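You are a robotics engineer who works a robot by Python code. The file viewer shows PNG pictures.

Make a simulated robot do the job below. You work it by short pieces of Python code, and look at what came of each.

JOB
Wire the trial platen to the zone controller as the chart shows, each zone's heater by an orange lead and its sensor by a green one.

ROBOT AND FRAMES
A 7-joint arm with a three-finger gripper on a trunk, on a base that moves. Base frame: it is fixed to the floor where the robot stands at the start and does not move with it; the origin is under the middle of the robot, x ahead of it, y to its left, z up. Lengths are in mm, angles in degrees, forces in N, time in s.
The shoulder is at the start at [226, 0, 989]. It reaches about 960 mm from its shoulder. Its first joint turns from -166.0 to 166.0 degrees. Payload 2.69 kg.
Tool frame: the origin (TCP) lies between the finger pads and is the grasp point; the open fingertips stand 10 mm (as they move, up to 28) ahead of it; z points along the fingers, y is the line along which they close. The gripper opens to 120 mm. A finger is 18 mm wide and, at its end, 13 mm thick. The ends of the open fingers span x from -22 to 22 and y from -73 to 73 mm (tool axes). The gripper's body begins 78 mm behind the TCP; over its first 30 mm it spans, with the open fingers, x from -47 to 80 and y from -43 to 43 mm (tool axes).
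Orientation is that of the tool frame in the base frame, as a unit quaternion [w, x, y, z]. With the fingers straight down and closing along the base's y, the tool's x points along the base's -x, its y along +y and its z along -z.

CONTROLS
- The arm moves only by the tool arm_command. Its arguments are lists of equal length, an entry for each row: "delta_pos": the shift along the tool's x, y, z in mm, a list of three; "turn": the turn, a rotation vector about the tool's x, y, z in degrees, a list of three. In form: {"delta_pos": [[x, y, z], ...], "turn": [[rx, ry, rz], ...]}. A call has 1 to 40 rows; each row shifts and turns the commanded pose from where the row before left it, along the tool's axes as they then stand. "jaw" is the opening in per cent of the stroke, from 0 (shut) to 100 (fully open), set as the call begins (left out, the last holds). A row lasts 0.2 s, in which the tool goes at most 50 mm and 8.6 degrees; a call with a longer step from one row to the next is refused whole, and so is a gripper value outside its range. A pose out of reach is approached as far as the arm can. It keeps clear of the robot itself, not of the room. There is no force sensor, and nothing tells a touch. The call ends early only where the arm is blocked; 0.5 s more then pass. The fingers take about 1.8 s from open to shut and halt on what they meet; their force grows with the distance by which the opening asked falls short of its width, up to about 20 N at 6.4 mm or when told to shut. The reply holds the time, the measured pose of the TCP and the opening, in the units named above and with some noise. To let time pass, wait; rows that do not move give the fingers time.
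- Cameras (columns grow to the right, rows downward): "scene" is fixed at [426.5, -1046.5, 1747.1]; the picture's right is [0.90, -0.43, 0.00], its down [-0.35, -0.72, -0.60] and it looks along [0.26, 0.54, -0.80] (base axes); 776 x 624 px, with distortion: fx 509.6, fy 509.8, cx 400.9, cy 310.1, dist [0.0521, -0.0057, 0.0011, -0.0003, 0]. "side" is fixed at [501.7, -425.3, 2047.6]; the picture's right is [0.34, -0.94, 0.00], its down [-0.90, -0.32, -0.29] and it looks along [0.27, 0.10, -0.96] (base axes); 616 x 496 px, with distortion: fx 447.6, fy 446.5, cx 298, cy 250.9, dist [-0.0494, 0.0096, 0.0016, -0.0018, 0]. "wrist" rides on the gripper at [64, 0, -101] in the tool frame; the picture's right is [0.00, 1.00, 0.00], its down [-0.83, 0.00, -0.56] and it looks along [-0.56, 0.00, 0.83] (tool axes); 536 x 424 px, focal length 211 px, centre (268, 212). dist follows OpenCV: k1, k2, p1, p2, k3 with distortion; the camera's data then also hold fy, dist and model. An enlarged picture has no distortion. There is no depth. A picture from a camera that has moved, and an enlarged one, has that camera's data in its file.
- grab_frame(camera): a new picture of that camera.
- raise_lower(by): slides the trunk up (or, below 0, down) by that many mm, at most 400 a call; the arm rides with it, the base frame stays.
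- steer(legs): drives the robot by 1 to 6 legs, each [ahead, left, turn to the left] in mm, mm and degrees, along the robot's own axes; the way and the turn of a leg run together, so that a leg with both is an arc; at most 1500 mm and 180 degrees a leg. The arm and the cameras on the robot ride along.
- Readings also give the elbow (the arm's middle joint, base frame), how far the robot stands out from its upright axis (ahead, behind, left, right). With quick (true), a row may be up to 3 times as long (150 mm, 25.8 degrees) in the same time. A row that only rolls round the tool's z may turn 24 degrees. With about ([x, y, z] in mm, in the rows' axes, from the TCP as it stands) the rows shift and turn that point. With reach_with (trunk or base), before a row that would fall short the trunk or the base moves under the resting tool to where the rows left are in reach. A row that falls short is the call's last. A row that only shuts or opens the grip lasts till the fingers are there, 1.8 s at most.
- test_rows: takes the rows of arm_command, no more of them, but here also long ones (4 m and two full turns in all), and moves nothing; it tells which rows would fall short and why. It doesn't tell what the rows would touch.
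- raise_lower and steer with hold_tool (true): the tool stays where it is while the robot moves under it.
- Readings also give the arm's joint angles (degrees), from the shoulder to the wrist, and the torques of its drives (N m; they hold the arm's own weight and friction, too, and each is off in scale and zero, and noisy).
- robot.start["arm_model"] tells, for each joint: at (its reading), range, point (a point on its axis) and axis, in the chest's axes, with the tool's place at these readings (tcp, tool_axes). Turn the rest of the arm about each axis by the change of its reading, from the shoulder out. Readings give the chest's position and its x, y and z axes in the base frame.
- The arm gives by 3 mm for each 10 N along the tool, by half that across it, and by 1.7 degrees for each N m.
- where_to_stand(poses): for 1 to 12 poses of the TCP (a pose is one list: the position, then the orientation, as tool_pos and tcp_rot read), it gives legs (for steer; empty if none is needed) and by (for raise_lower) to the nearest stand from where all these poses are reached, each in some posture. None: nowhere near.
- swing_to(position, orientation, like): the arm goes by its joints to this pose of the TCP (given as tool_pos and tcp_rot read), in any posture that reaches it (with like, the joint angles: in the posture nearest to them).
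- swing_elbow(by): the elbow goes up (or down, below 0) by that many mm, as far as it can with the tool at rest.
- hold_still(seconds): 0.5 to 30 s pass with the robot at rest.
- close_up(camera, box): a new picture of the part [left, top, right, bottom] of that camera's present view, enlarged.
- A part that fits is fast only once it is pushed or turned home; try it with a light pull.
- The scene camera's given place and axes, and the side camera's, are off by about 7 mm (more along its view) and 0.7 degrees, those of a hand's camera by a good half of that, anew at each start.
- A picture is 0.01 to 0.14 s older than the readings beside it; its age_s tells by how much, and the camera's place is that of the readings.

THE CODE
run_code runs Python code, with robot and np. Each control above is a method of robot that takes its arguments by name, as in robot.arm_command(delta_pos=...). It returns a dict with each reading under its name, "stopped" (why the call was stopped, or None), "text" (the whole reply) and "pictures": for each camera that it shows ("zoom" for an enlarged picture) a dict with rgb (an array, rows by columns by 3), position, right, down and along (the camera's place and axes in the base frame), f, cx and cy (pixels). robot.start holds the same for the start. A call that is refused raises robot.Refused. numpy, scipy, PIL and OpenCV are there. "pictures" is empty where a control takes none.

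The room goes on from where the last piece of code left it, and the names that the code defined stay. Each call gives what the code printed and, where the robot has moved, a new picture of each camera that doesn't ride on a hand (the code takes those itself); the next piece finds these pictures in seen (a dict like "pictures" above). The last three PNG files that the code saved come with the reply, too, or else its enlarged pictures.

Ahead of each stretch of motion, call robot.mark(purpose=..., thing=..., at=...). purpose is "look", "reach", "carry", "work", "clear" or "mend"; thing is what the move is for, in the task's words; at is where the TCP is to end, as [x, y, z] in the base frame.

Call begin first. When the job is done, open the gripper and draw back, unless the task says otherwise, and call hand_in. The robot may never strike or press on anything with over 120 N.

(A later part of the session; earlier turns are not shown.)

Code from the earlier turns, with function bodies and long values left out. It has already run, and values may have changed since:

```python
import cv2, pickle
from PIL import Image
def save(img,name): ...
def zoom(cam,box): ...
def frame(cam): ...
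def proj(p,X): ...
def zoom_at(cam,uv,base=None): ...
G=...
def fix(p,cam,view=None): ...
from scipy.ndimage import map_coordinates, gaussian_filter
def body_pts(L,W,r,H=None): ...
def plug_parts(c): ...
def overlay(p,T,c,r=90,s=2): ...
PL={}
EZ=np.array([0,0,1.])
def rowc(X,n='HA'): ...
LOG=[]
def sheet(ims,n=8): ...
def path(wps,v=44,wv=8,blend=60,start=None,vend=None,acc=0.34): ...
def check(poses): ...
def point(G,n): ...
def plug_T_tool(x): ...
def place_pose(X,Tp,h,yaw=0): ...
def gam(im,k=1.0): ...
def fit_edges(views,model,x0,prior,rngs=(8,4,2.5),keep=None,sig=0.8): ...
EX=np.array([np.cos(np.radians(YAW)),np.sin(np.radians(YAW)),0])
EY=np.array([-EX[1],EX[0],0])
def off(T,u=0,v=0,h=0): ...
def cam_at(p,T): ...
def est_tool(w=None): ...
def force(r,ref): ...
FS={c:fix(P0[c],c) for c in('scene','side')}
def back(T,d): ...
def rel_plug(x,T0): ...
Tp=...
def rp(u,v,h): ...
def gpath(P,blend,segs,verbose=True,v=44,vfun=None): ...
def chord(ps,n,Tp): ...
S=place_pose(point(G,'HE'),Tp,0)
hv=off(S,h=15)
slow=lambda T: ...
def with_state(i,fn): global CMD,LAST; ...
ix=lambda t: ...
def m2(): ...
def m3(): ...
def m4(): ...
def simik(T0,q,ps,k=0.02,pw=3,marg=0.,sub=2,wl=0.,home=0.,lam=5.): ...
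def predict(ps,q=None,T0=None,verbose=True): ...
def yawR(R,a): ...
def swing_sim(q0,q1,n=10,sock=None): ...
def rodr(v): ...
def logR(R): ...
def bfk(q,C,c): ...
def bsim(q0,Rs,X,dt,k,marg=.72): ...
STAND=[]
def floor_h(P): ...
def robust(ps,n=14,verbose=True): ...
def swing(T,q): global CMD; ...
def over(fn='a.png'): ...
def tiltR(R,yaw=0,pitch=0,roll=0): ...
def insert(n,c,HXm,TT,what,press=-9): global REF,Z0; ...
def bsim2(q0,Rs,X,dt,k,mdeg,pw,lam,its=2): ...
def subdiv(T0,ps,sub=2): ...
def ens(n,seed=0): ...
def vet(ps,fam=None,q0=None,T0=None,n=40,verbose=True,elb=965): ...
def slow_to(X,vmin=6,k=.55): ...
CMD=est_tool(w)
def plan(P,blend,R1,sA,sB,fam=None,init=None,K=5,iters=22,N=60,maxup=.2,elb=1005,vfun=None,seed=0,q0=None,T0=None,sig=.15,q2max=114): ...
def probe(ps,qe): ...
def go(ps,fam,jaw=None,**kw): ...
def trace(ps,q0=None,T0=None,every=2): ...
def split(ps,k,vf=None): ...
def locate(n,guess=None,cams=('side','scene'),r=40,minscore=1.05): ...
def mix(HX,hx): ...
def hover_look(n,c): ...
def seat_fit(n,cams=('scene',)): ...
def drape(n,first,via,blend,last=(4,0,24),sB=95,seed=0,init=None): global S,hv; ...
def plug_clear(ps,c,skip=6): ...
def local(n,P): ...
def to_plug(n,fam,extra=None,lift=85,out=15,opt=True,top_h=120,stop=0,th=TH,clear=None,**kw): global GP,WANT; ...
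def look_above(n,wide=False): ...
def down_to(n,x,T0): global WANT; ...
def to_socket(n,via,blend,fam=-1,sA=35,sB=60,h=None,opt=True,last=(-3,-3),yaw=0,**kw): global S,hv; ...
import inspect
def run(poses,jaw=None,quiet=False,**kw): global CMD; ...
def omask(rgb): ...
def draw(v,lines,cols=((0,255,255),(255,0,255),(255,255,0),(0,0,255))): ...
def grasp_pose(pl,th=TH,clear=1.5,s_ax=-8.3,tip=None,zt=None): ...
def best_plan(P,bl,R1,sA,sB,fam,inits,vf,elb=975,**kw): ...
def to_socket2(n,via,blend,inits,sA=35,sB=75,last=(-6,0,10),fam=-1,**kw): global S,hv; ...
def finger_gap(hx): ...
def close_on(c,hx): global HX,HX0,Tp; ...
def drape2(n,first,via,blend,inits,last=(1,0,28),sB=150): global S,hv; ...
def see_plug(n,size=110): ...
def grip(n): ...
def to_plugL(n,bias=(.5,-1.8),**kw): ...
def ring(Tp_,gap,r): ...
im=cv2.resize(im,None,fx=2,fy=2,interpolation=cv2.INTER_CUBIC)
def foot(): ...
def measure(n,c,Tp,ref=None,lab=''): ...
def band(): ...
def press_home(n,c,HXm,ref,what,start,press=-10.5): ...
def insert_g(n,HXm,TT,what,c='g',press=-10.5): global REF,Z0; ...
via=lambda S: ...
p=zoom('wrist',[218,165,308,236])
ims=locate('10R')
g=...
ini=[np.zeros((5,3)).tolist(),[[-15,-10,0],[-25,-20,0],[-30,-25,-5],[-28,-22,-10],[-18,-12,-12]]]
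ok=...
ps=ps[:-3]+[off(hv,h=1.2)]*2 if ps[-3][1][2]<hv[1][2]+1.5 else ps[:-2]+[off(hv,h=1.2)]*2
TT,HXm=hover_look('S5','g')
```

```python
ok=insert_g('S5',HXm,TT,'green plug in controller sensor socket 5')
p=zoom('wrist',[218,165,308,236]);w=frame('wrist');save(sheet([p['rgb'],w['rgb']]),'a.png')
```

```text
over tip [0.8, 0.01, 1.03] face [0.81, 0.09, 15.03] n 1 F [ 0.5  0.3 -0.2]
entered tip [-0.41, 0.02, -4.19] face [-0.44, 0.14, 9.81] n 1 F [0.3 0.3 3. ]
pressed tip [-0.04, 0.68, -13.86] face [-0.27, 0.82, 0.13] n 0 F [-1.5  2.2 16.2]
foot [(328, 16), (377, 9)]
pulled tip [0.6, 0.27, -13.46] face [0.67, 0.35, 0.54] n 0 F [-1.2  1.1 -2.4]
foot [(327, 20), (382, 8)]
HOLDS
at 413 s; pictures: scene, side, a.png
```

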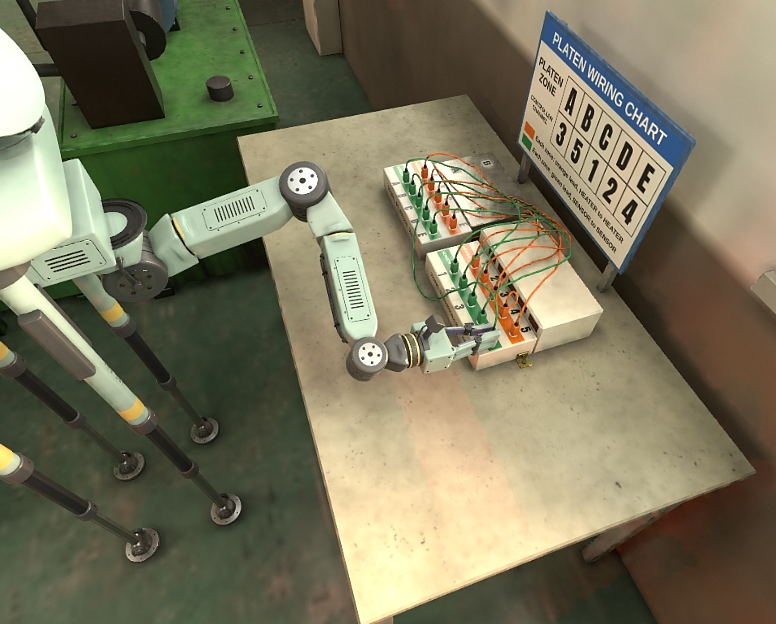

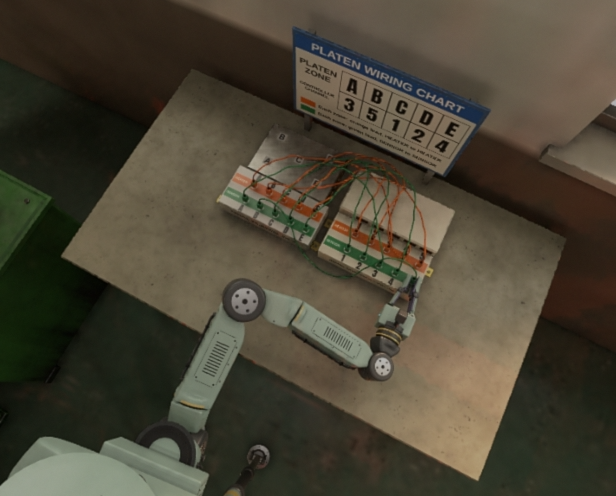

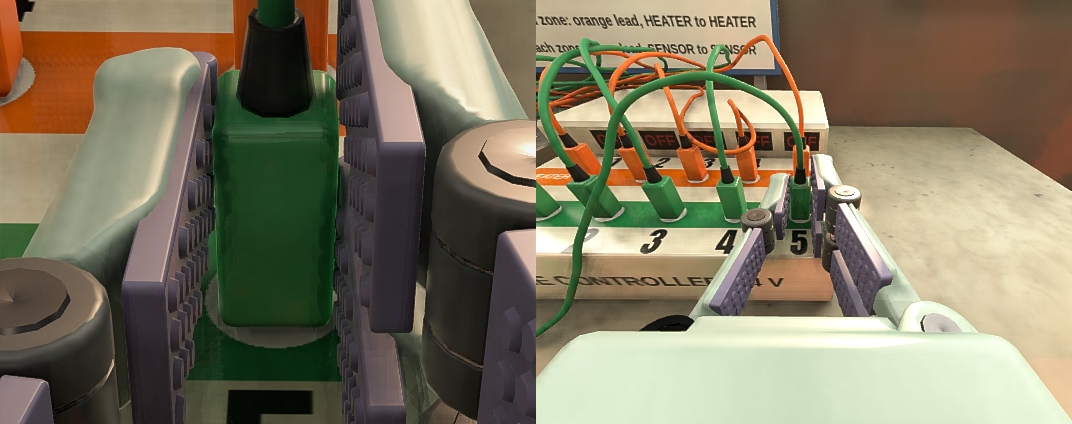

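```python
ims=[]
for n in ['HA','HB','HC','HD','HE','H1','H2','H3','H4','H5','SA','SB','SC','SD','SE','S1','S2','S3','S4']:
    ims+=seat_fit(n)
save(cv2.resize(sheet(ims,5),None,fx=.85,fy=.85),'a.png')
A=off(back(CMD,62),h=16)[1];E=rp(-215,-545,165)
ps=gpath([A,E],[35],[],verbose=False);ok,qe=vet(ps,-1);print(check(ps));trace(ps,every=1)
```

```text
HA gap 0.77 yaw 0.2 0.26 83
HB gap 0.31 yaw -0.2 0.24 81
HC gap 0.15 yaw -0.2 0.08 79
HD gap 0.2 yaw -0.7 0.2 78
HE gap 0.19 yaw -1.2 0.13 87
H1 gap 0.01 yaw -0.0 0.11 81
H2 gap 0.26 yaw 0.1 0.24 75
H3 gap 0.09 yaw -0.2 0.29 73
H4 gap 0.22 yaw 0.2 0.26 90
H5 gap 0.04 yaw 0.8 0.22 91
SA gap 0.21 yaw -0.7 0.19 83
SB gap -0.01 yaw -1.4 0.11 85
SC gap 0.02 yaw -0.1 0.13 79
SD gap 0.12 yaw -1.5 0.09 85
SE gap 0.1 yaw -0.8 0.18 87
S1 gap 0.38 yaw -0.6 0.18 89
S2 gap 0.44 yaw -0.9 0.22 83
S3 gap 0.12 yaw -0.4 0.2 92
S4 gap 0.04 yaw -0.2 0.34 92
7 rows; elbow min 1049, end 1101..1129; fam -1.00; err 0.2/0.4; step 5/5; margin 2 j6; hand clr 44 wrist 110; end [3, 111, 89, 118, -31, -111, 77] OK
every row is in reach
0 [ -86. -514.   40.] [-2, 102, 105, 107, -17, -92, 71] 1056
1 [-113. -514.   52.] [-2, 103, 103, 111, -18, -97, 71] 1063
2 [-147. -519.   77.] [-1, 105, 100, 116, -21, -102, 72] 1077
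3 [-173. -529.  110.] [0, 108, 96, 117, -25, -105, 74] 1093
4 [-194. -537.  138.] [2, 109, 92, 118, -28, -108, 76] 1106
5 [-208. -542.  156.] [3, 111, 90, 118, -31, -110, 76] 1115
6 [-215. -545.  165.] [3, 112, 89, 118, -32, -111, 77] 1121
at 413 s; pictures: scene, side, a.png
```

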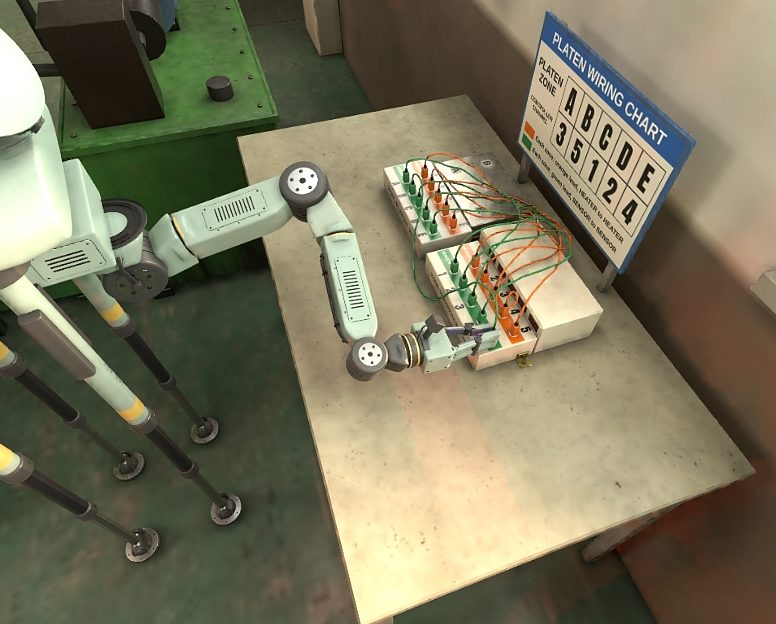

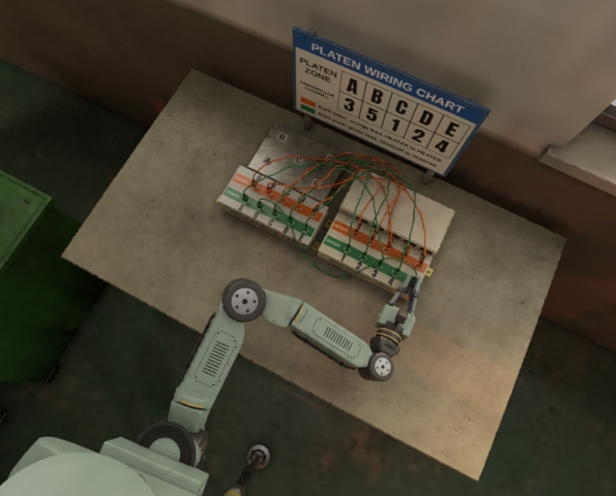

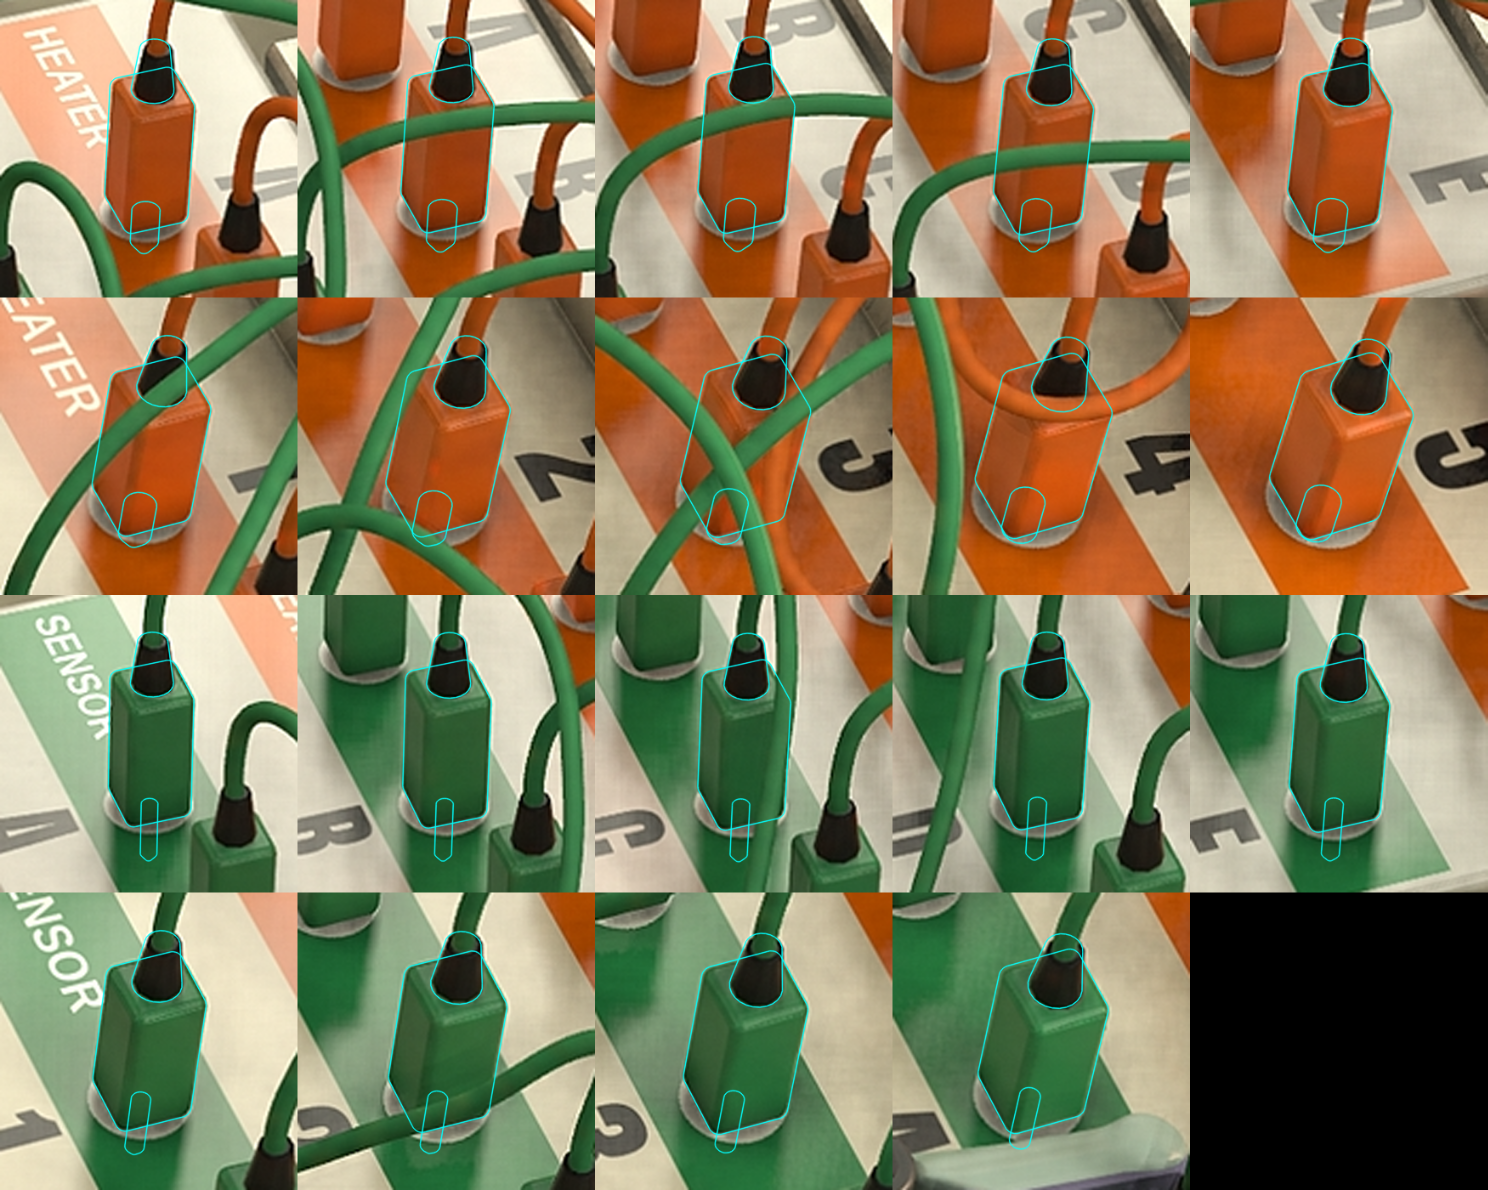

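```python
def near(n):
    X=point(G,n);out=[]
    for i,l in enumerate(LOG):
        if 'cmd' in l and l.get('tool_pos') is not None:
            d=np.array(l['tool_pos'])-X
            if abs(d@EX+24)<8 and abs(d@EY)<6 and d[2]<55: out.append(i)
    return out
for n in ['HE','H4','HA','H3','HB','H5','HC','H1']:
    ii=near(n);print(n)
    for i in ii:
        l=LOG[i];print('   t',l.get('t'),'cmd h',round(l['cmd'][1][2]-point(G,n)[2],1),'meas h',round(l['tool_pos'][2]-point(G,n)[2],1),'F',force(l,LOG[ii[0]])[0],'w',l.get('gripper_width'))
```

```text
HE
   t 53.9 cmd h 43.2 meas h 42.8 F [ 0.  0. -0.] w 13.9
   t 55.0 cmd h 35.5 meas h 36.4 F [0.6 0.5 2.4] w 13.9
   t 56.1 cmd h 21.5 meas h 28.7 F [ 4.2  0.6 13.1] w 13.9
   t 57.0 cmd h 32.9 meas h 28.9 F [ 2.5 -0.2 -3.5] w 13.9
H4
   t 18.0 cmd h 48.0 meas h 47.4 F [ 0.  0. -0.] w 14.0
   t 20.6 cmd h 41.9 meas h 43.3 F [-1.2  0.3  0.3] w 14.0
   t 22.2 cmd h 26.0 meas h 31.5 F [-1.1 -0.9  8.8] w 14.0
   t 23.1 cmd h 19.5 meas h 27.2 F [ 0.6  0.3 13. ] w 14.0
   t 24.0 cmd h 30.0 meas h 29.8 F [ 1.4 -3.7 -3.2] w 14.0
HA
   t 74.4 cmd h 44.1 meas h 44.4 F [ 0.  0. -0.] w 14.4
   t 75.7 cmd h 33.6 meas h 35.4 F [-3.9  0.3  4. ] w 14.4
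   t 76.8 cmd h 20.6 meas h 28.1 F [ 1.5  1.6 11.6] w 14.0
   t 77.7 cmd h 32.0 meas h 29.4 F [ 1.1  1.9 -5.8] w 14.0
H3
   t 96.0 cmd h 45.6 meas h 44.7 F [ 0.  0. -0.] w 13.9
   t 97.3 cmd h 35.1 meas h 37.8 F [-0.4  2.5  3.6] w 14.5
   t 98.4 cmd h 22.1 meas h 29.0 F [-2.8  4.  13.3] w 14.5
   t 99.3 cmd h 33.5 meas h 30.8 F [ 0.7  2.9 -1.2] w 14.5
HB
   t 114.5 cmd h 44.3 meas h 42.1 F [ 0.  0. -0.] w 14.0
   t 115.8 cmd h 35.0 meas h 35.8 F [-5.   0.9  5.7] w 14.4
   t 116.9 cmd h 22.0 meas h 28.5 F [-1.   2.1 12.7] w 14.3
   t 117.8 cmd h 33.4 meas h 30.0 F [-3.9  0.6 -4.5] w 14.3
H5
   t 132.9 cmd h 44.6 meas h 43.5 F [ 0.  0. -0.] w 14.3
   t 134.0 cmd h 34.1 meas h 36.5 F [-0.2  0.9  3.8] w 14.1
   t 135.0 cmd h 21.1 meas h 28.6 F [-0.9  1.8 12.2] w 14.1
   t 136.0 cmd h 32.5 meas h 30.6 F [ 4.6 -1.7 -2.4] w 14.1
HC
   t 152.2 cmd h 41.8 meas h 41.7 F [ 0.  0. -0.] w 14.0
   t 153.3 cmd h 30.7 meas h 32.7 F [-0.4  0.1  4.6] w 14.0
   t 154.4 cmd h 17.7 meas h 26.2 F [ 2.2  0.4 15.9] w 14.0
   t 155.3 cmd h 29.1 meas h 25.3 F [ 2.6 -1.3 -1.1] w 14.0
H1
   t 172.3 cmd h 44.3 meas h 43.0 F [ 0.  0. -0.] w 14.0
   t 173.5 cmd h 33.9 meas h 34.9 F [ 0.1 -0.5  4. ] w 14.0
   t 174.5 cmd h 20.9 meas h 27.9 F [-1.   2.  14.7] w 14.0
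   t 175.4 cmd h 32.3 meas h 29.2 F [ 3.1 -0.2 -2.4] w 14.0
at 413 s; pictures: none, as the robot has not moved
```

```python
import glob,json
fs=sorted([f for f in glob.glob('*_zoom.png')],key=lambda f:int(f.split('_')[0]));print(len(fs),fs[:3],fs[-3:])
im=Image.open('697_zoom.png');print(im.info)
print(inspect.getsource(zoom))
```

```text
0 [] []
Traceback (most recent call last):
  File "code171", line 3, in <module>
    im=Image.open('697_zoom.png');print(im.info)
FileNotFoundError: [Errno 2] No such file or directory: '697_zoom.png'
at 413 s; pictures: none, as the robot has not moved
```

```python
HXa=np.array([-2.0,-.1,-6.,0,-3.,0]);print('finger gap',finger_gap(HXa))
Ga=off(place_pose(point(G,'HA'),plug_T_tool(HXa),0,0),1.3,-1.2,.8+1.5)
print('grip',np.round(rowc(Ga[1]),1),np.round(Ga[0][:,2],2))
for P in [(-47,20,-90),(-25,44,-78),(22,33,-25),(-22,33,-25),(22,10,27.7),(-22,10,27.7),(0,0,-78)]: print(P,np.round(rowc(Ga[0]@np.array(P)+Ga[1]),1))
print('SA in tool',np.round(Ga[0].T@(point(G,'SA')+15*EZ-Ga[1]),1))
# where sensor A's cable runs
def gmask(rgb):
    r,g_,b=[rgb[...,i].astype(float) for i in range(3)];return (g_>1.25*r)&(g_>1.15*b)&(g_>45)
X=point(G,'HA')+40*EZ;va=fix(zoom_at('side',proj(FS['side'],X)[0]),'side');vb=fix(zoom_at('scene',proj(FS['scene'],X)[0]),'scene')
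U,V,H=np.meshgrid(np.arange(-56,30,1.),np.arange(-44,20,1.),np.arange(44,100,1.),indexing='ij')
Pw=point(G,'HA')+U.reshape(-1,1)*EX+V.reshape(-1,1)*EY+H.reshape(-1,1)*EZ;m=np.ones(len(Pw),bool)
for v in (va,vb):
    q=np.round(proj(v,Pw)).astype(int);M=gmask(v['rgb']);m&=M[q[:,1],q[:,0]]
m=m.reshape(U.shape)
from scipy.ndimage import label
for i in range(0,86,8):
    L,k=label(m[i]);print(U[i,0,0],[(round(V[i][L==j].mean()),round(H[i][L==j].mean())) for j in range(1,k+1)])
save(sheet([gam(va['rgb']),vb['rgb']]),'a.png')
Pre=off(Ga,-82,0,5)
A=off(back(CMD,62),h=16)[1];P=[A,rp(-160,-470,110),rp(-160,-70,105),off(Pre,-25,0,14)[1],Pre[1]];vf=slow_to(Pre[1])
ps=gpath(P,[28,60,60,25],[(48,-50,Ga[0],None)],vfun=vf,verbose=False);ok,qe=vet(ps,-1);print(check(ps));trace(ps,every=2)
```

```text
finger gap [np.float64(2.61), np.float64(3.28), np.float64(5.02)]
grip [-18.1  -1.3  29.2] [ 1.  -0.1 -0.1]
(-47, 20, -90) [-111.9  -21.3   -9.7]
(-25, 44, -78) [-98.  -45.3  11.1]
(22, 33, -25) [-41.1 -34.3  53.3]
(-22, 33, -25) [-45.  -34.3   9.5]
(22, 10, 27.7) [ 11.4 -11.3  48.7]
(-22, 10, 27.7) [  7.5 -11.3   4.9]
(0, 0, -78) [-95.8  -1.3  36. ]
SA in tool [-17.   -1.3 -30.6]
-56.0 [(-34, 50), (-24, 45), (-16, 58), (-12, 50)]
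-48.0 [(0, 53)]
-40.0 [(-10, 73), (-6, 67), (-1, 61)]
-32.0 [(-15, 76), (-11, 71), (-7, 66)]
-24.0 [(-16, 74), (-12, 69)]
-16.0 [(-26, 81), (-20, 75), (-15, 69)]
-8.0 [(-32, 81), (-27, 76)]
0.0 [(-33, 76), (-28, 71)]
8.0 [(-43, 81), (-38, 75)]
16.0 [(-41, 73)]
24.0 [(-44, 68)]
22 rows; elbow min 941, end 941..1003; fam -1.00; err 0.4/0.5; step 9/9; margin 2 j4; hand clr 37 wrist 97; end [-84, 90, 99, 125, 7, -34, 85] BAD
every row is in reach
0 [ -86. -514.   40.] [-2, 102, 105, 107, -17, -92, 71] 1056
2 [-142. -500.   76.] [-5, 106, 100, 118, -21, -100, 72] 1078
4 [-160. -428.  109.] [-18, 109, 94, 129, -23, -100, 74] 1101
6 [-160. -344.  108.] [-34, 108, 92, 138, -19, -93, 75] 1097
8 [-160. -259.  107.] [-52, 106, 90, 143, -14, -82, 78] 1085
10 [-160. -175.  106.] [-69, 103, 90, 145, -10, -67, 81] 1070
12 [-158.  -90.  102.] [-83, 100, 91, 142, -6, -51, 83] 1052
14 [-137.  -26.   68.] [-88, 95, 96, 134, 2, -39, 84] 1013
16 [-120.   -4.   47.] [-87, 91, 98, 129, 5, -35, 85] 992
18 [-108.   -2.   39.] [-85, 90, 98, 126, 6, -34, 85] 984
20 [-102.   -1.   35.] [-84, 90, 99, 125, 7, -34, 85] 980
at 413 s; pictures: scene, side, a.png
```

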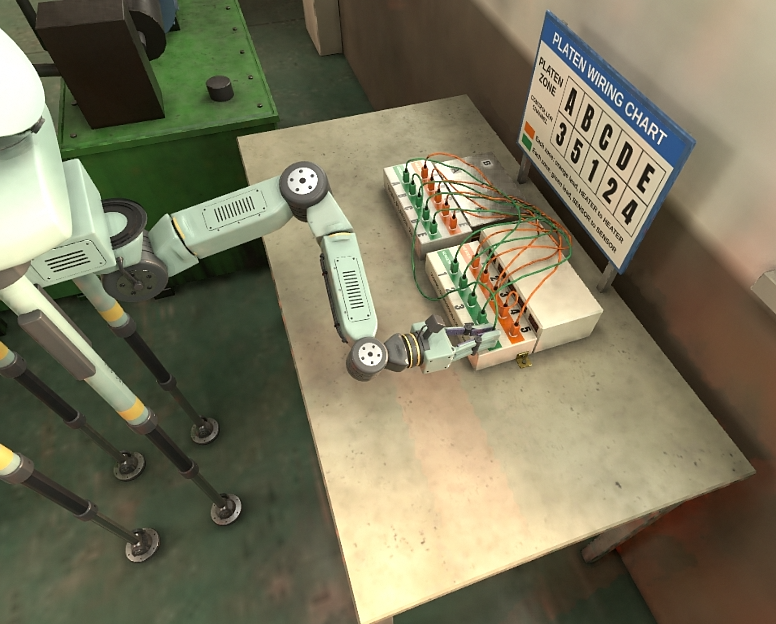

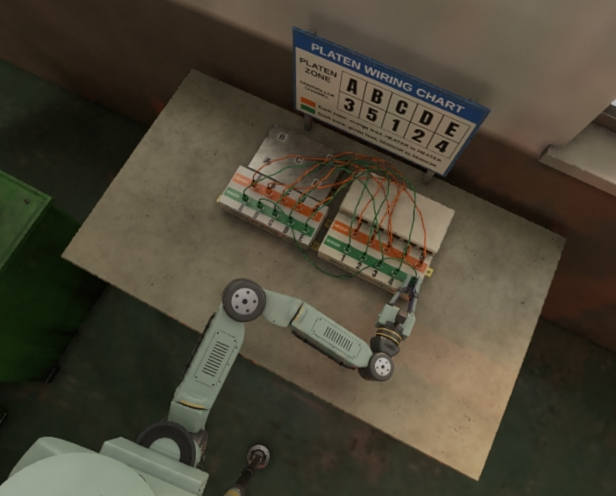

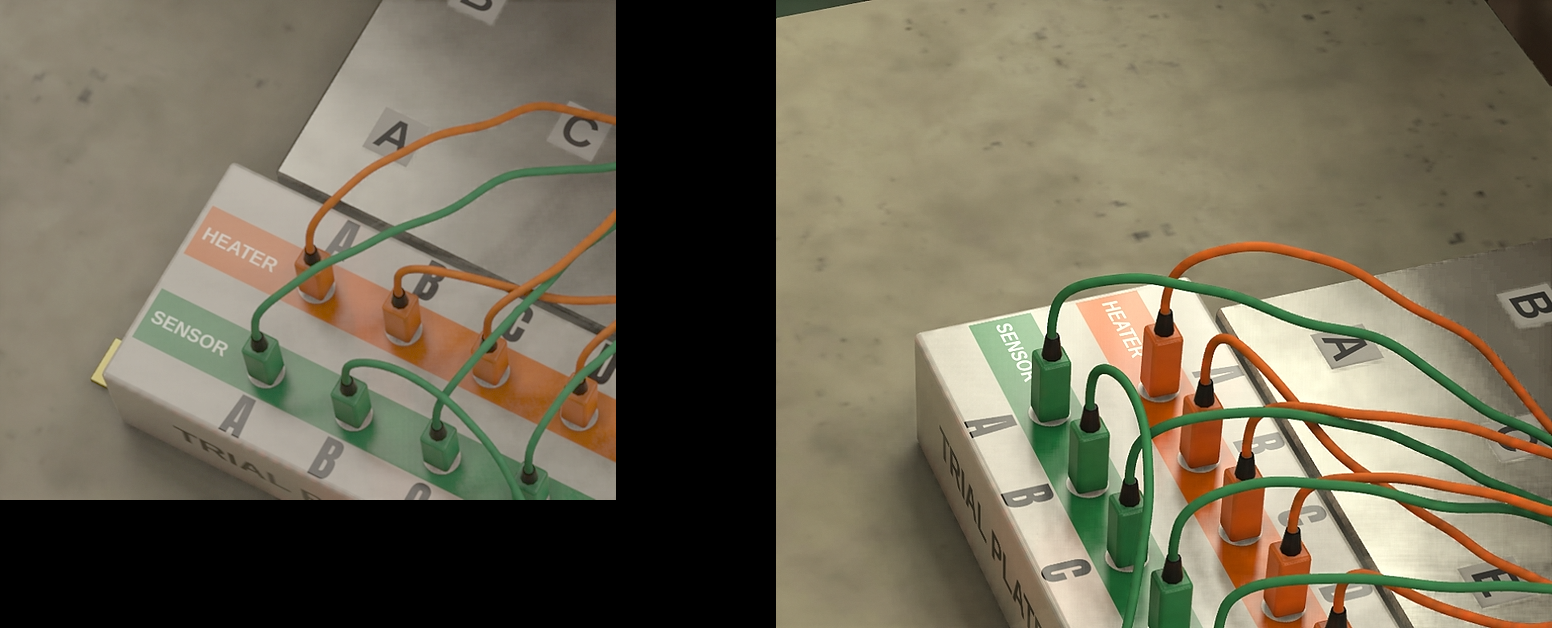

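```python
P=[A,rp(-140,-465,140),rp(-135,-90,135),off(Pre,-22,0,22)[1],Pre[1]]
ps,ok=best_plan(P,[28,60,60,25],Ga[0],48,45,-1,[np.zeros((5,3)).tolist(),[[0,10,0],[0,20,0],[0,25,0],[0,20,0],[0,10,0]],[[-10,10,-10],[-15,15,-20],[-10,10,-20],[0,0,-15],[0,-15,-5]]],vf,iters=30)
ps=[CMD]+ps+[Pre];print(ok,len(ps));trace(ps,every=2)
Rs,Xs=subdiv(CMD,ps,3);tips=np.einsum('sij,pj->spi',Rs,np.array([[22,20,28],[-22,20,28],[9,-20,28],[-9,-20,28.]]))+Xs[:,None]
rc=np.stack([(tips-point(G,'HA'))@e for e in(EX,EY,EZ)],-1);print('tips: max u, min h',[(round(r[:,0].max()),round(r[:,1].mean()),round(r[:,2].min())) for r in rc[::6]])
```

```text
plan cost 25.8 -> 11.7 offsets [[-1, -3, 1], [-3, -7, 5], [-4, -13, 10], [-6, -15, 10], [-6, -15, 3]]
22 rows; elbow min 991, end 991..1082; fam -1.00; err 0.8/1.0; step 14/14; margin 7 j2; hand clr 37 wrist 97; end [-82, 101, 105, 125, 17, -36, 66] OK
plan cost 41.5 -> 11.8 offsets [[-2, -3, 2], [-2, -5, 5], [-5, -9, 12], [-4, -14, 11], [-6, -15, 5]]
22 rows; elbow min 990, end 990..1078; fam -1.00; err 0.7/0.9; step 14/14; margin 7 j4; hand clr 37 wrist 97; end [-82, 100, 105, 125, 16, -36, 67] OK
plan cost 38.3 -> 10.2 offsets [[-6, -12, -22], [-5, -17, -33], [-4, -16, -34], [-1, -10, -29], [-2, -10, -21]]
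24 rows; elbow min 994, end 996..1085; fam -1.00; err 1.1/1.3; step 13/14; margin 7 j2; hand clr 37 wrist 97; end [-81, 102, 105, 125, 17, -37, 64] OK
chose 2
True 26
0 [ -72. -514.   35.] [-2, 102, 106, 105, -16, -90, 71] 1052
2 [-112. -514.   51.] [-2, 103, 103, 111, -18, -97, 72] 1062
4 [-138. -481.  111.] [-14, 108, 98, 124, -14, -90, 72] 1095
6 [-139. -436.  136.] [-31, 107, 97, 132, 3, -72, 69] 1089
8 [-139. -358.  139.] [-52, 102, 98, 134, 25, -47, 62] 1059
10 [-137. -273.  137.] [-67, 99, 95, 133, 34, -30, 56] 1040
12 [-136. -189.  136.] [-78, 102, 93, 133, 31, -23, 54] 1063
14 [-134. -108.  130.] [-84, 103, 95, 132, 29, -26, 53] 1065
16 [-130.  -53.  102.] [-84, 113, 99, 133, 14, -38, 57] 1121
18 [-122.  -10.   62.] [-84, 108, 104, 130, 15, -38, 60] 1091
20 [-111.   -2.   45.] [-83, 104, 105, 127, 17, -37, 62] 1068
22 [-103.   -1.   38.] [-82, 103, 105, 126, 18, -37, 63] 1057
24 [-100.   -1.   34.] [-81, 102, 106, 125, 18, -37, 64] 1052
tips: max u, min h [(-41, -514, 9), (-64, -514, 18), (-106, -496, 67), (-106, -461, 110), (-104, -400, 122), (-102, -317, 120), (-102, -231, 116), (-101, -144, 114), (-101, -76, 92), (-95, -21, 48), (-84, -3, 25), (-76, -1, 15), (-71, -1, 11)]
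at 413 s; pictures: scene, side
```

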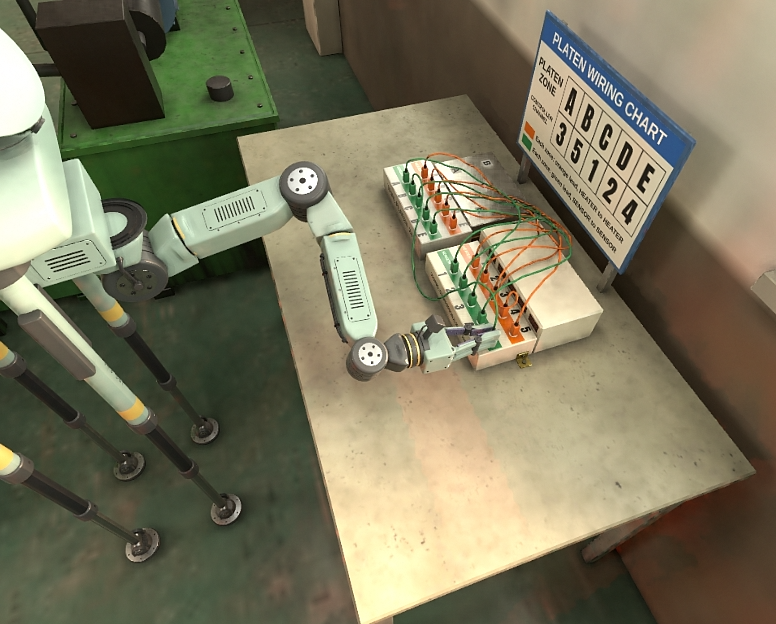

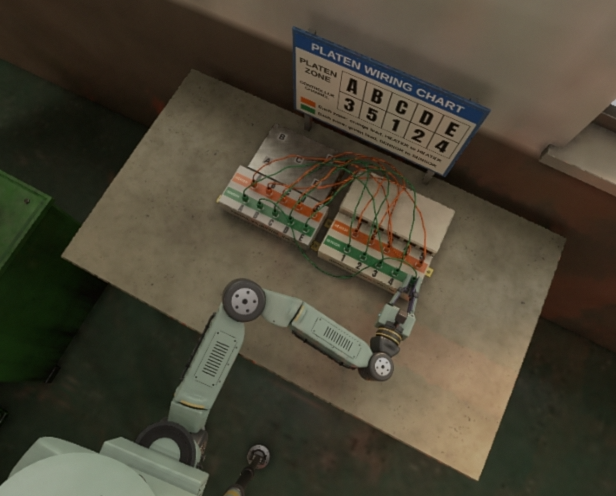

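```python
STAND=list(dict.fromkeys(STAND))
robot.mark(purpose='mend',thing='orange plug in heater socket A, to press it fully home',at=Ga[1].tolist())
go(ps,-1,jaw=23)
_=seat_fit('S5')
w=frame('wrist');T0=est_tool(w)
def Tstand(n,gap=0):
    return np.stack([-EZ,np.cross(-EX,-EZ),-EX],1),point(G,n)+(15+gap)*EZ
def loc_by_plugs(ns,T0):
    B=body_pts(29.9,13.9,1.85);q0=cam_at(w,T0);vs=[];ps_=[]
    for n in ns:
        gq=proj(q0,point(G,n)+15*EZ)[0];p=zoom('wrist',[gq[0]-50,gq[1]-40,gq[0]+50,gq[1]+39]);ps_.append(p);vs.append(cam_at(p,T0))
    def model(x):
        out=[]
        for n in ns:
            T=Tstand(n,.15);f=lambda P:P@T[0].T+T[1]-x[0]*EX-x[1]*EY-x[2]*EZ;out.append((f(B),[f(plug_parts('g' if n[0]=='S' else 'o')[2])]))
        return out
    x,e,k,_=fit_edges(vs,model,np.array([-1.,.5,-1.3]),lambda x:(x-[-1.,.5,-1.3])/1.5,rngs=(14,7,3.5,2.5));print('shift',np.round(x,2),round(e,2),k)
    T=(T0[0],T0[1]+x[0]*EX+x[1]*EY+x[2]*EZ)
    return T,[overlay(cam_at(p,T),Tstand(n,.15),'g' if n[0]=='S' else 'o',200,1.) for p,n in zip(ps_,ns)]
TT,ims=loc_by_plugs(['SA','SC','SD'],T0);print('tool',np.round(rowc(TT[1]),1),'cmd',np.round(rowc(CMD[1]),1))
save(sheet(ims+[w['rgb']],4)[:,:1900],'a.png')
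```

```text
t 419.3 pos [873.3, -102.3, 910.1] w 23.3 q [-81, 103, 107, 125, 20, -37, 61] elbow [367, 130, 1054] chest z 987.2 stop None
   meas-cmd [ 0.7  0.9 -1.9] rot(tool) [-0.28, 0.14, -0.16]
S5 gap -0.04 yaw 1.0 0.32 93
shift [-2.4  0.6 -1.1] 0.33 693
tool [-101.8    0.4   30.5] cmd [-100.1   -1.3   34.2]
at 419 s; pictures: scene, side, a.png
```

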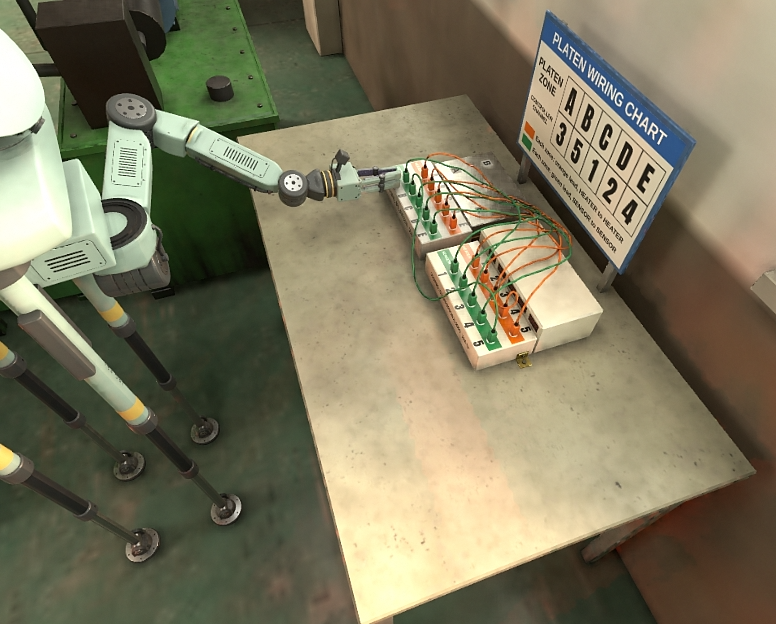

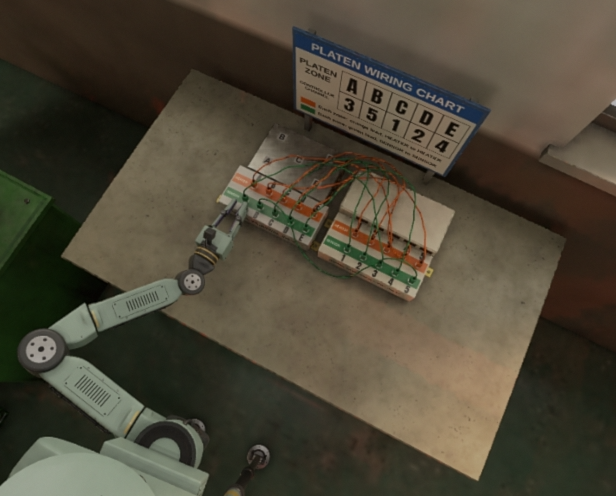

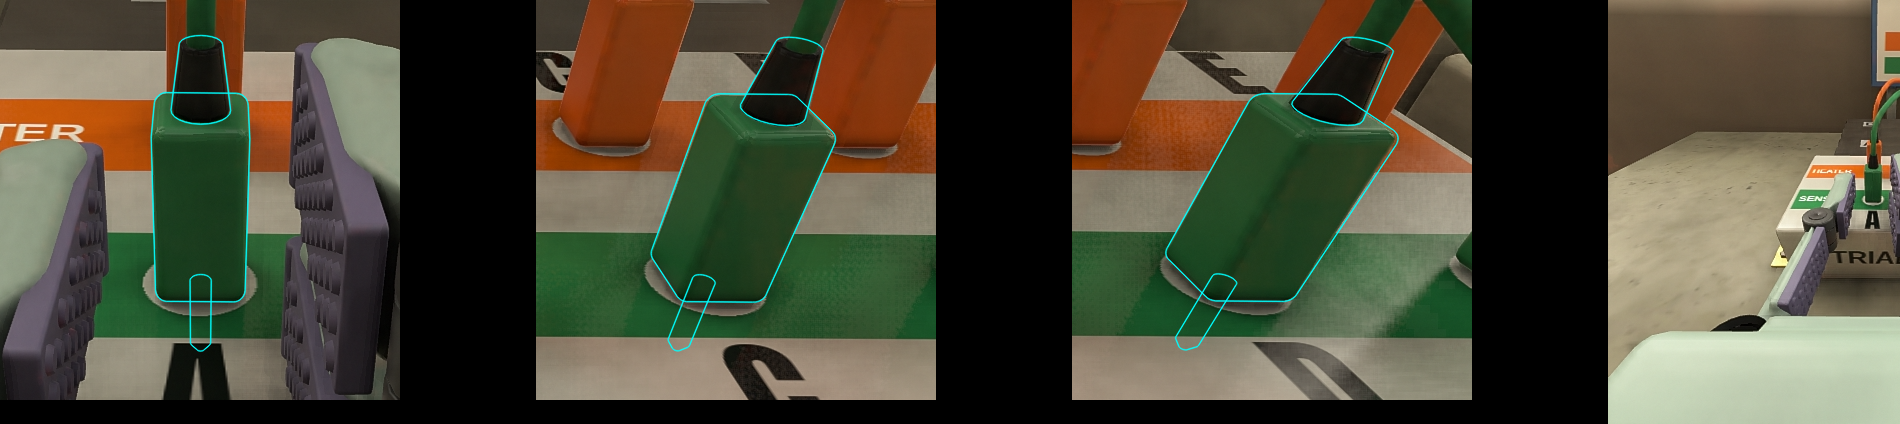

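```python
d=rowc(TT[1])-rowc(CMD[1]);tg=np.array([-19.4,-.1,28.2])-d;Gb=(Ga[0],rp(*tg));print(tg)
pp=path([Gb],v=18)+[Gb];print(len(pp));ok,qe=vet(pp,-1);assert ok
robot.mark(purpose='mend',thing='orange plug in heater socket A, to press it fully home',at=Gb[1].tolist())
run(pp)
w=frame('wrist');T0=est_tool(w);TT,ims=loc_by_plugs(['HC','HD','SC'],T0);print('tool',np.round(rowc(TT[1]),1),'cmd',np.round(rowc(CMD[1]),1))
X=point(G,'HA')+20*EZ-20*EX
save(sheet([zoom('wrist',[208,140,328,260])['rgb'],gam(zoom_at('side',proj(FS['side'],X)[0])['rgb'])[40:464,40:576],zoom_at('scene',proj(FS['scene'],X)[0])['rgb'][100:524,120:656]]),'a.png')
```

```text
[-17.8  -1.8  31.9]
8
8 rows; elbow min 1017, end 1017..1051; fam -1.00; err 0.1/0.3; step 3/3; margin 20 j2; hand clr -48 wrist 94; end [-69, 101, 106, 110, 15, -34, 63] OK
t 421.1 pos [952.2, -114.2, 908.6] w 23.3 q [-70, 101, 107, 111, 17, -34, 61] elbow [436, 108, 1044] chest z 987.2 stop None
   meas-cmd [-1.9  0.7 -1.1] rot(tool) [-0.29, 0.05, -0.16]
shift [-1.4  0.4  0.5] 0.44 571
tool [-20.2  -0.   30.6] cmd [-17.8  -1.8  31.9]
at 421 s; pictures: scene, side, a.png
```

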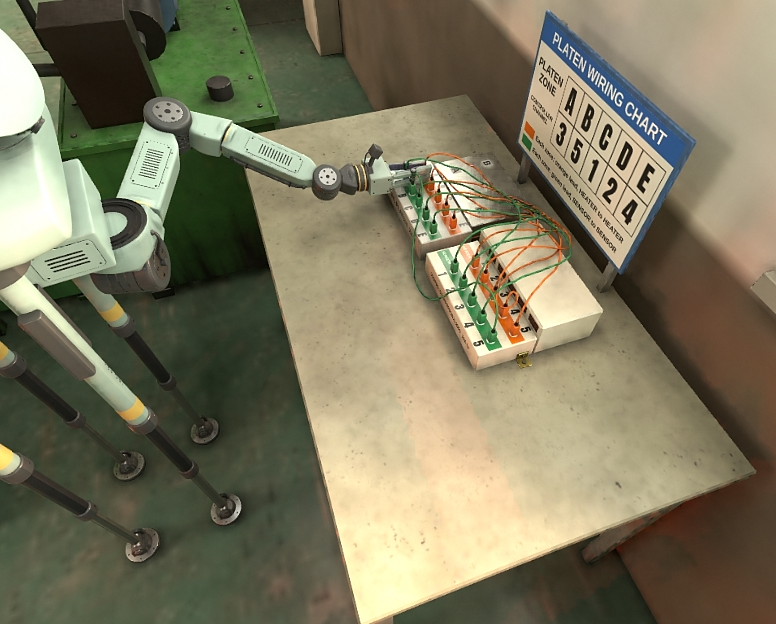

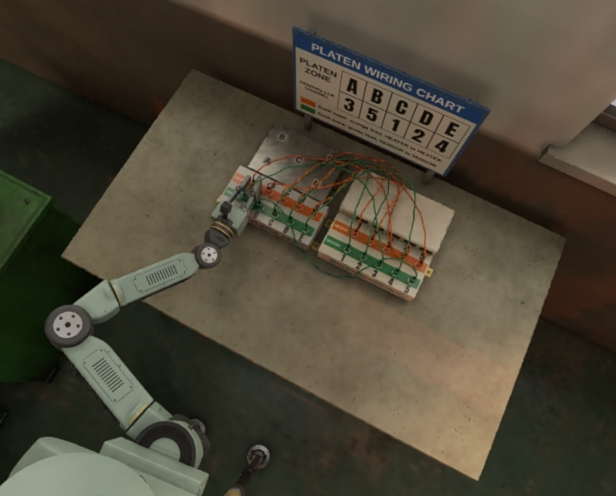

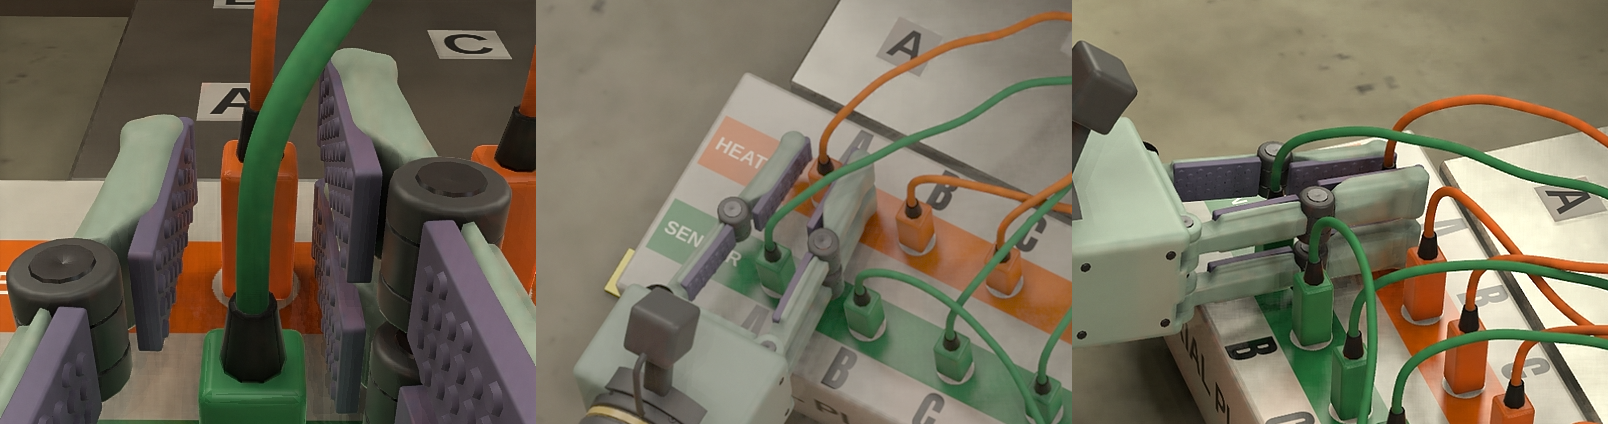

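```python
box=[238,205,288,245]
f0=zoom('wrist',box)['rgb']
Z0=off(CMD,h=-1.5)
robot.mark(purpose='work',thing='press the orange plug in heater socket A home',at=off(Z0,h=-.8)[1].tolist())
r=run([Z0,Z0,Z0],jaw=0);REF=LAST
f1=zoom('wrist',box)['rgb']
assert 12.5<r['gripper_width']<15.5
run([off(Z0,h=h) for h in(-3,-7,-10.5,-11,-11)],quiet=True);print('pressed',LAST['tool_pos'],force(LAST,REF)[0])
f2=zoom('wrist',box)['rgb']
save(sheet([f0,f1,f2]),'a.png')
```

```text
t 421.8 pos [952.9, -113.0, 905.1] w 13.9 q [-70, 101, 107, 110, 18, -34, 61] elbow [436, 104, 1043] chest z 987.2 stop None
   meas-cmd [-1.2  1.9 -3.1] rot(tool) [-0.29, 0.05, -0.16]
pressed [951.5, -114.3, 903.2] [ 1.4  2.8 14.8]
at 423 s; pictures: scene, side, a.png
```

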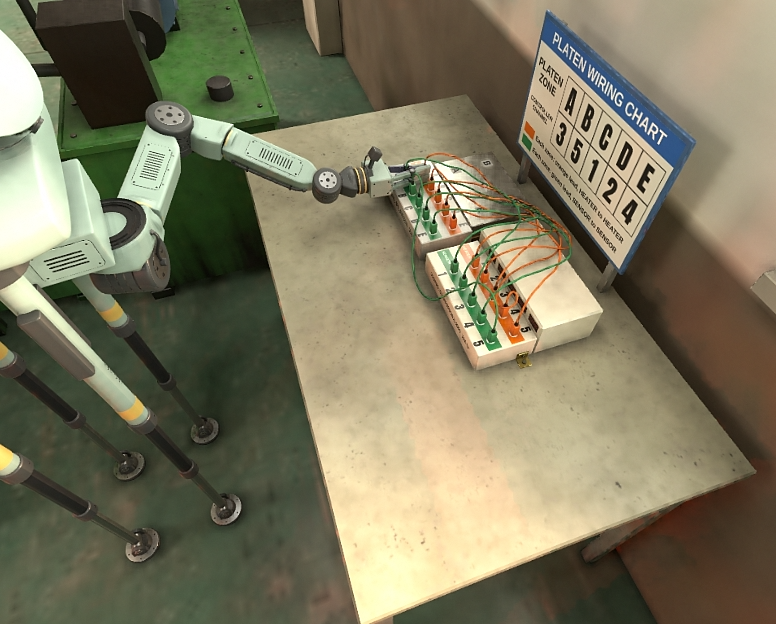

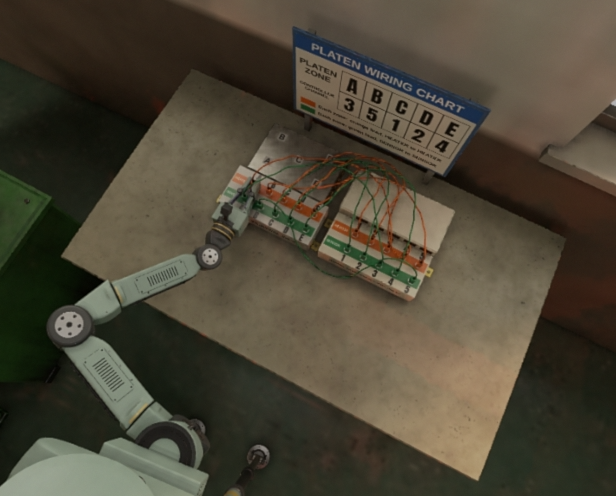

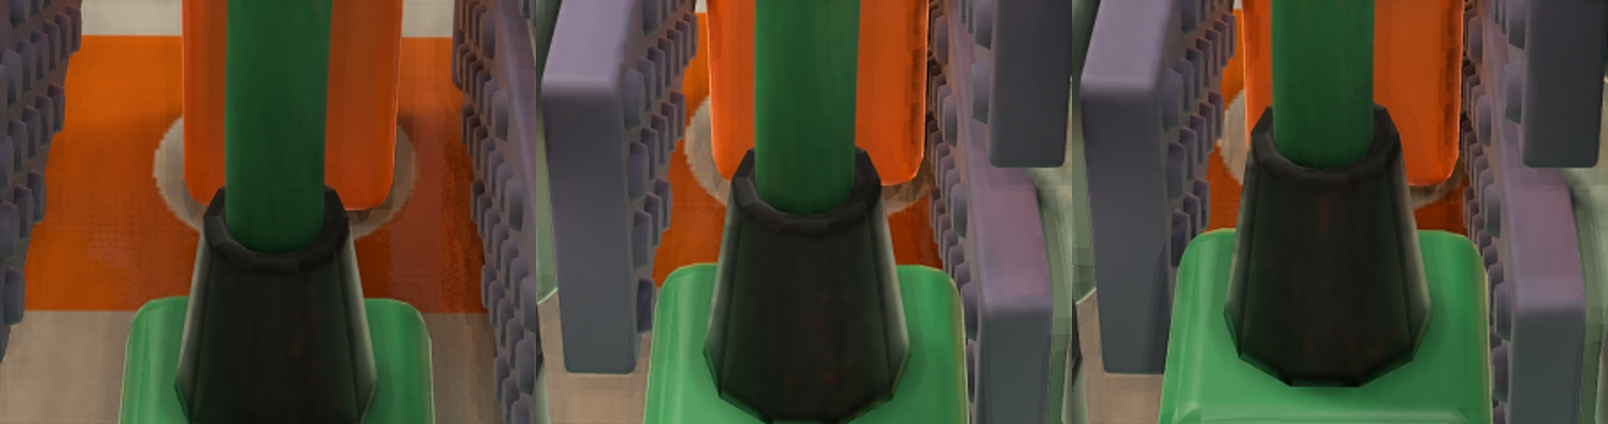

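```python
def edges(f,c0,c1,r0,r1):
    I=f[r0:r1,c0:c1].astype(float).mean(1);ch=(I[:,0]-I[:,2])/I.sum(1);gr=np.gradient(gaussian_filter(ch,1.2));out=[]
    for i in range(2,len(gr)-2):
        a=np.abs(gr[i-1:i+2])
        if a[1]>.02 and a[1]>=a[0] and a[1]>a[2]: out.append(round(float(r0+i+.5*(a[0]-a[2])/(a[0]-2*a[1]+a[2])),1))
    return out
for f,c,cs in((f0,358,(160,175)),(f1,355,(163,168)),(f2,355,(163,168))): print(edges(f,c-3,c+4,165,250),edges(f,cs[0],cs[1],0,60))
save(sheet([cv2.resize(gam(f[r:r+140,300:440]),None,fx=4,fy=4,interpolation=cv2.INTER_CUBIC) for f,r in((f0,125),(f1,102),(f2,97))]),'a.png')
```

```text
[207.1, 212.0, 239.4] [35.8]
[182.8, 215.4, 224.8, 231.2, 233.7] [12.9]
[182.8, 192.6, 204.3, 229.2] [9.1, 15.0]
at 423 s; pictures: a.png
```

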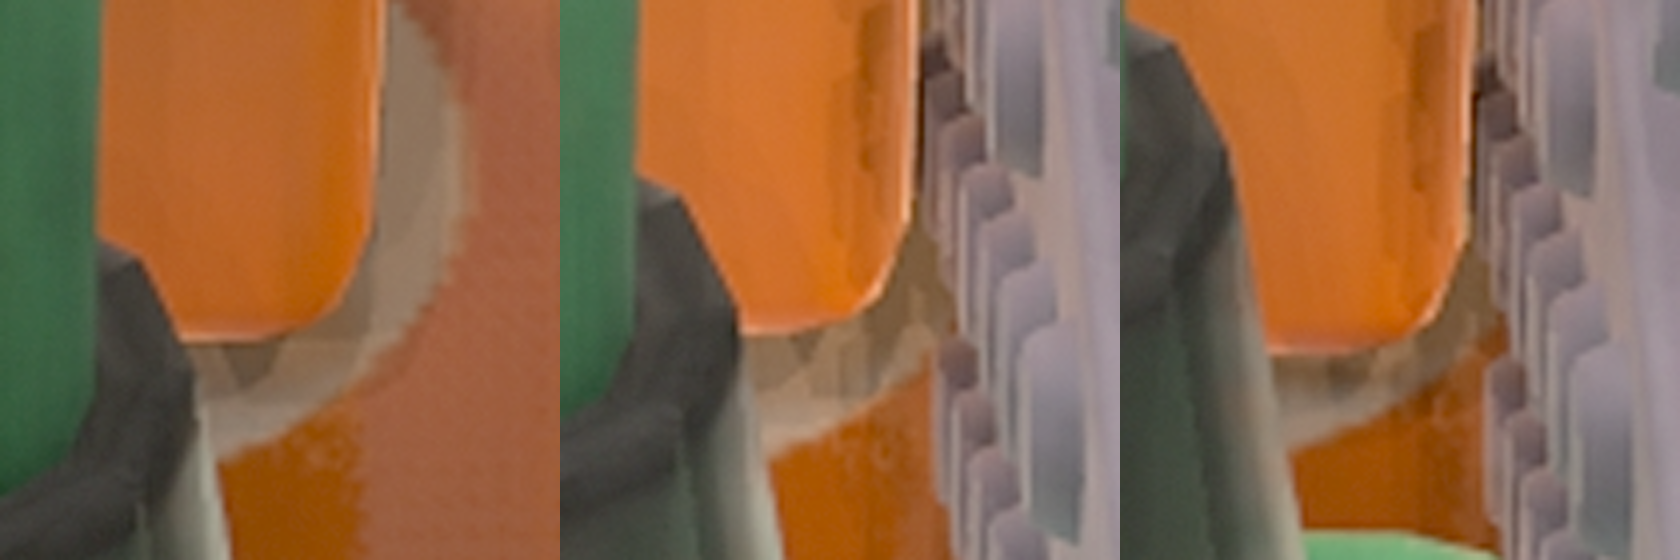

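```python
robot.mark(purpose='work',thing='light pull on the orange plug in heater socket A',at=off(Z0,h=1.3)[1].tolist())
run([off(Z0,h=h) for h in(-5,.3,1.3,1.3)],quiet=True);print('pulled',LAST['tool_pos'],force(LAST,REF)[0])
f3=zoom('wrist',box)['rgb']
print(edges(f3,352,359,165,250))
save(sheet([cv2.resize(gam(f[r:r+140,300:440]),None,fx=4,fy=4,interpolation=cv2.INTER_CUBIC) for f,r in((f1,102),(f2,100),(f3,102))]),'a.png')
```

```text
pulled [952.8, -113.6, 904.5] [-2.7 -0.2 -5.5]
[182.3, 209.8]
at 424 s; pictures: scene, side, a.png
```

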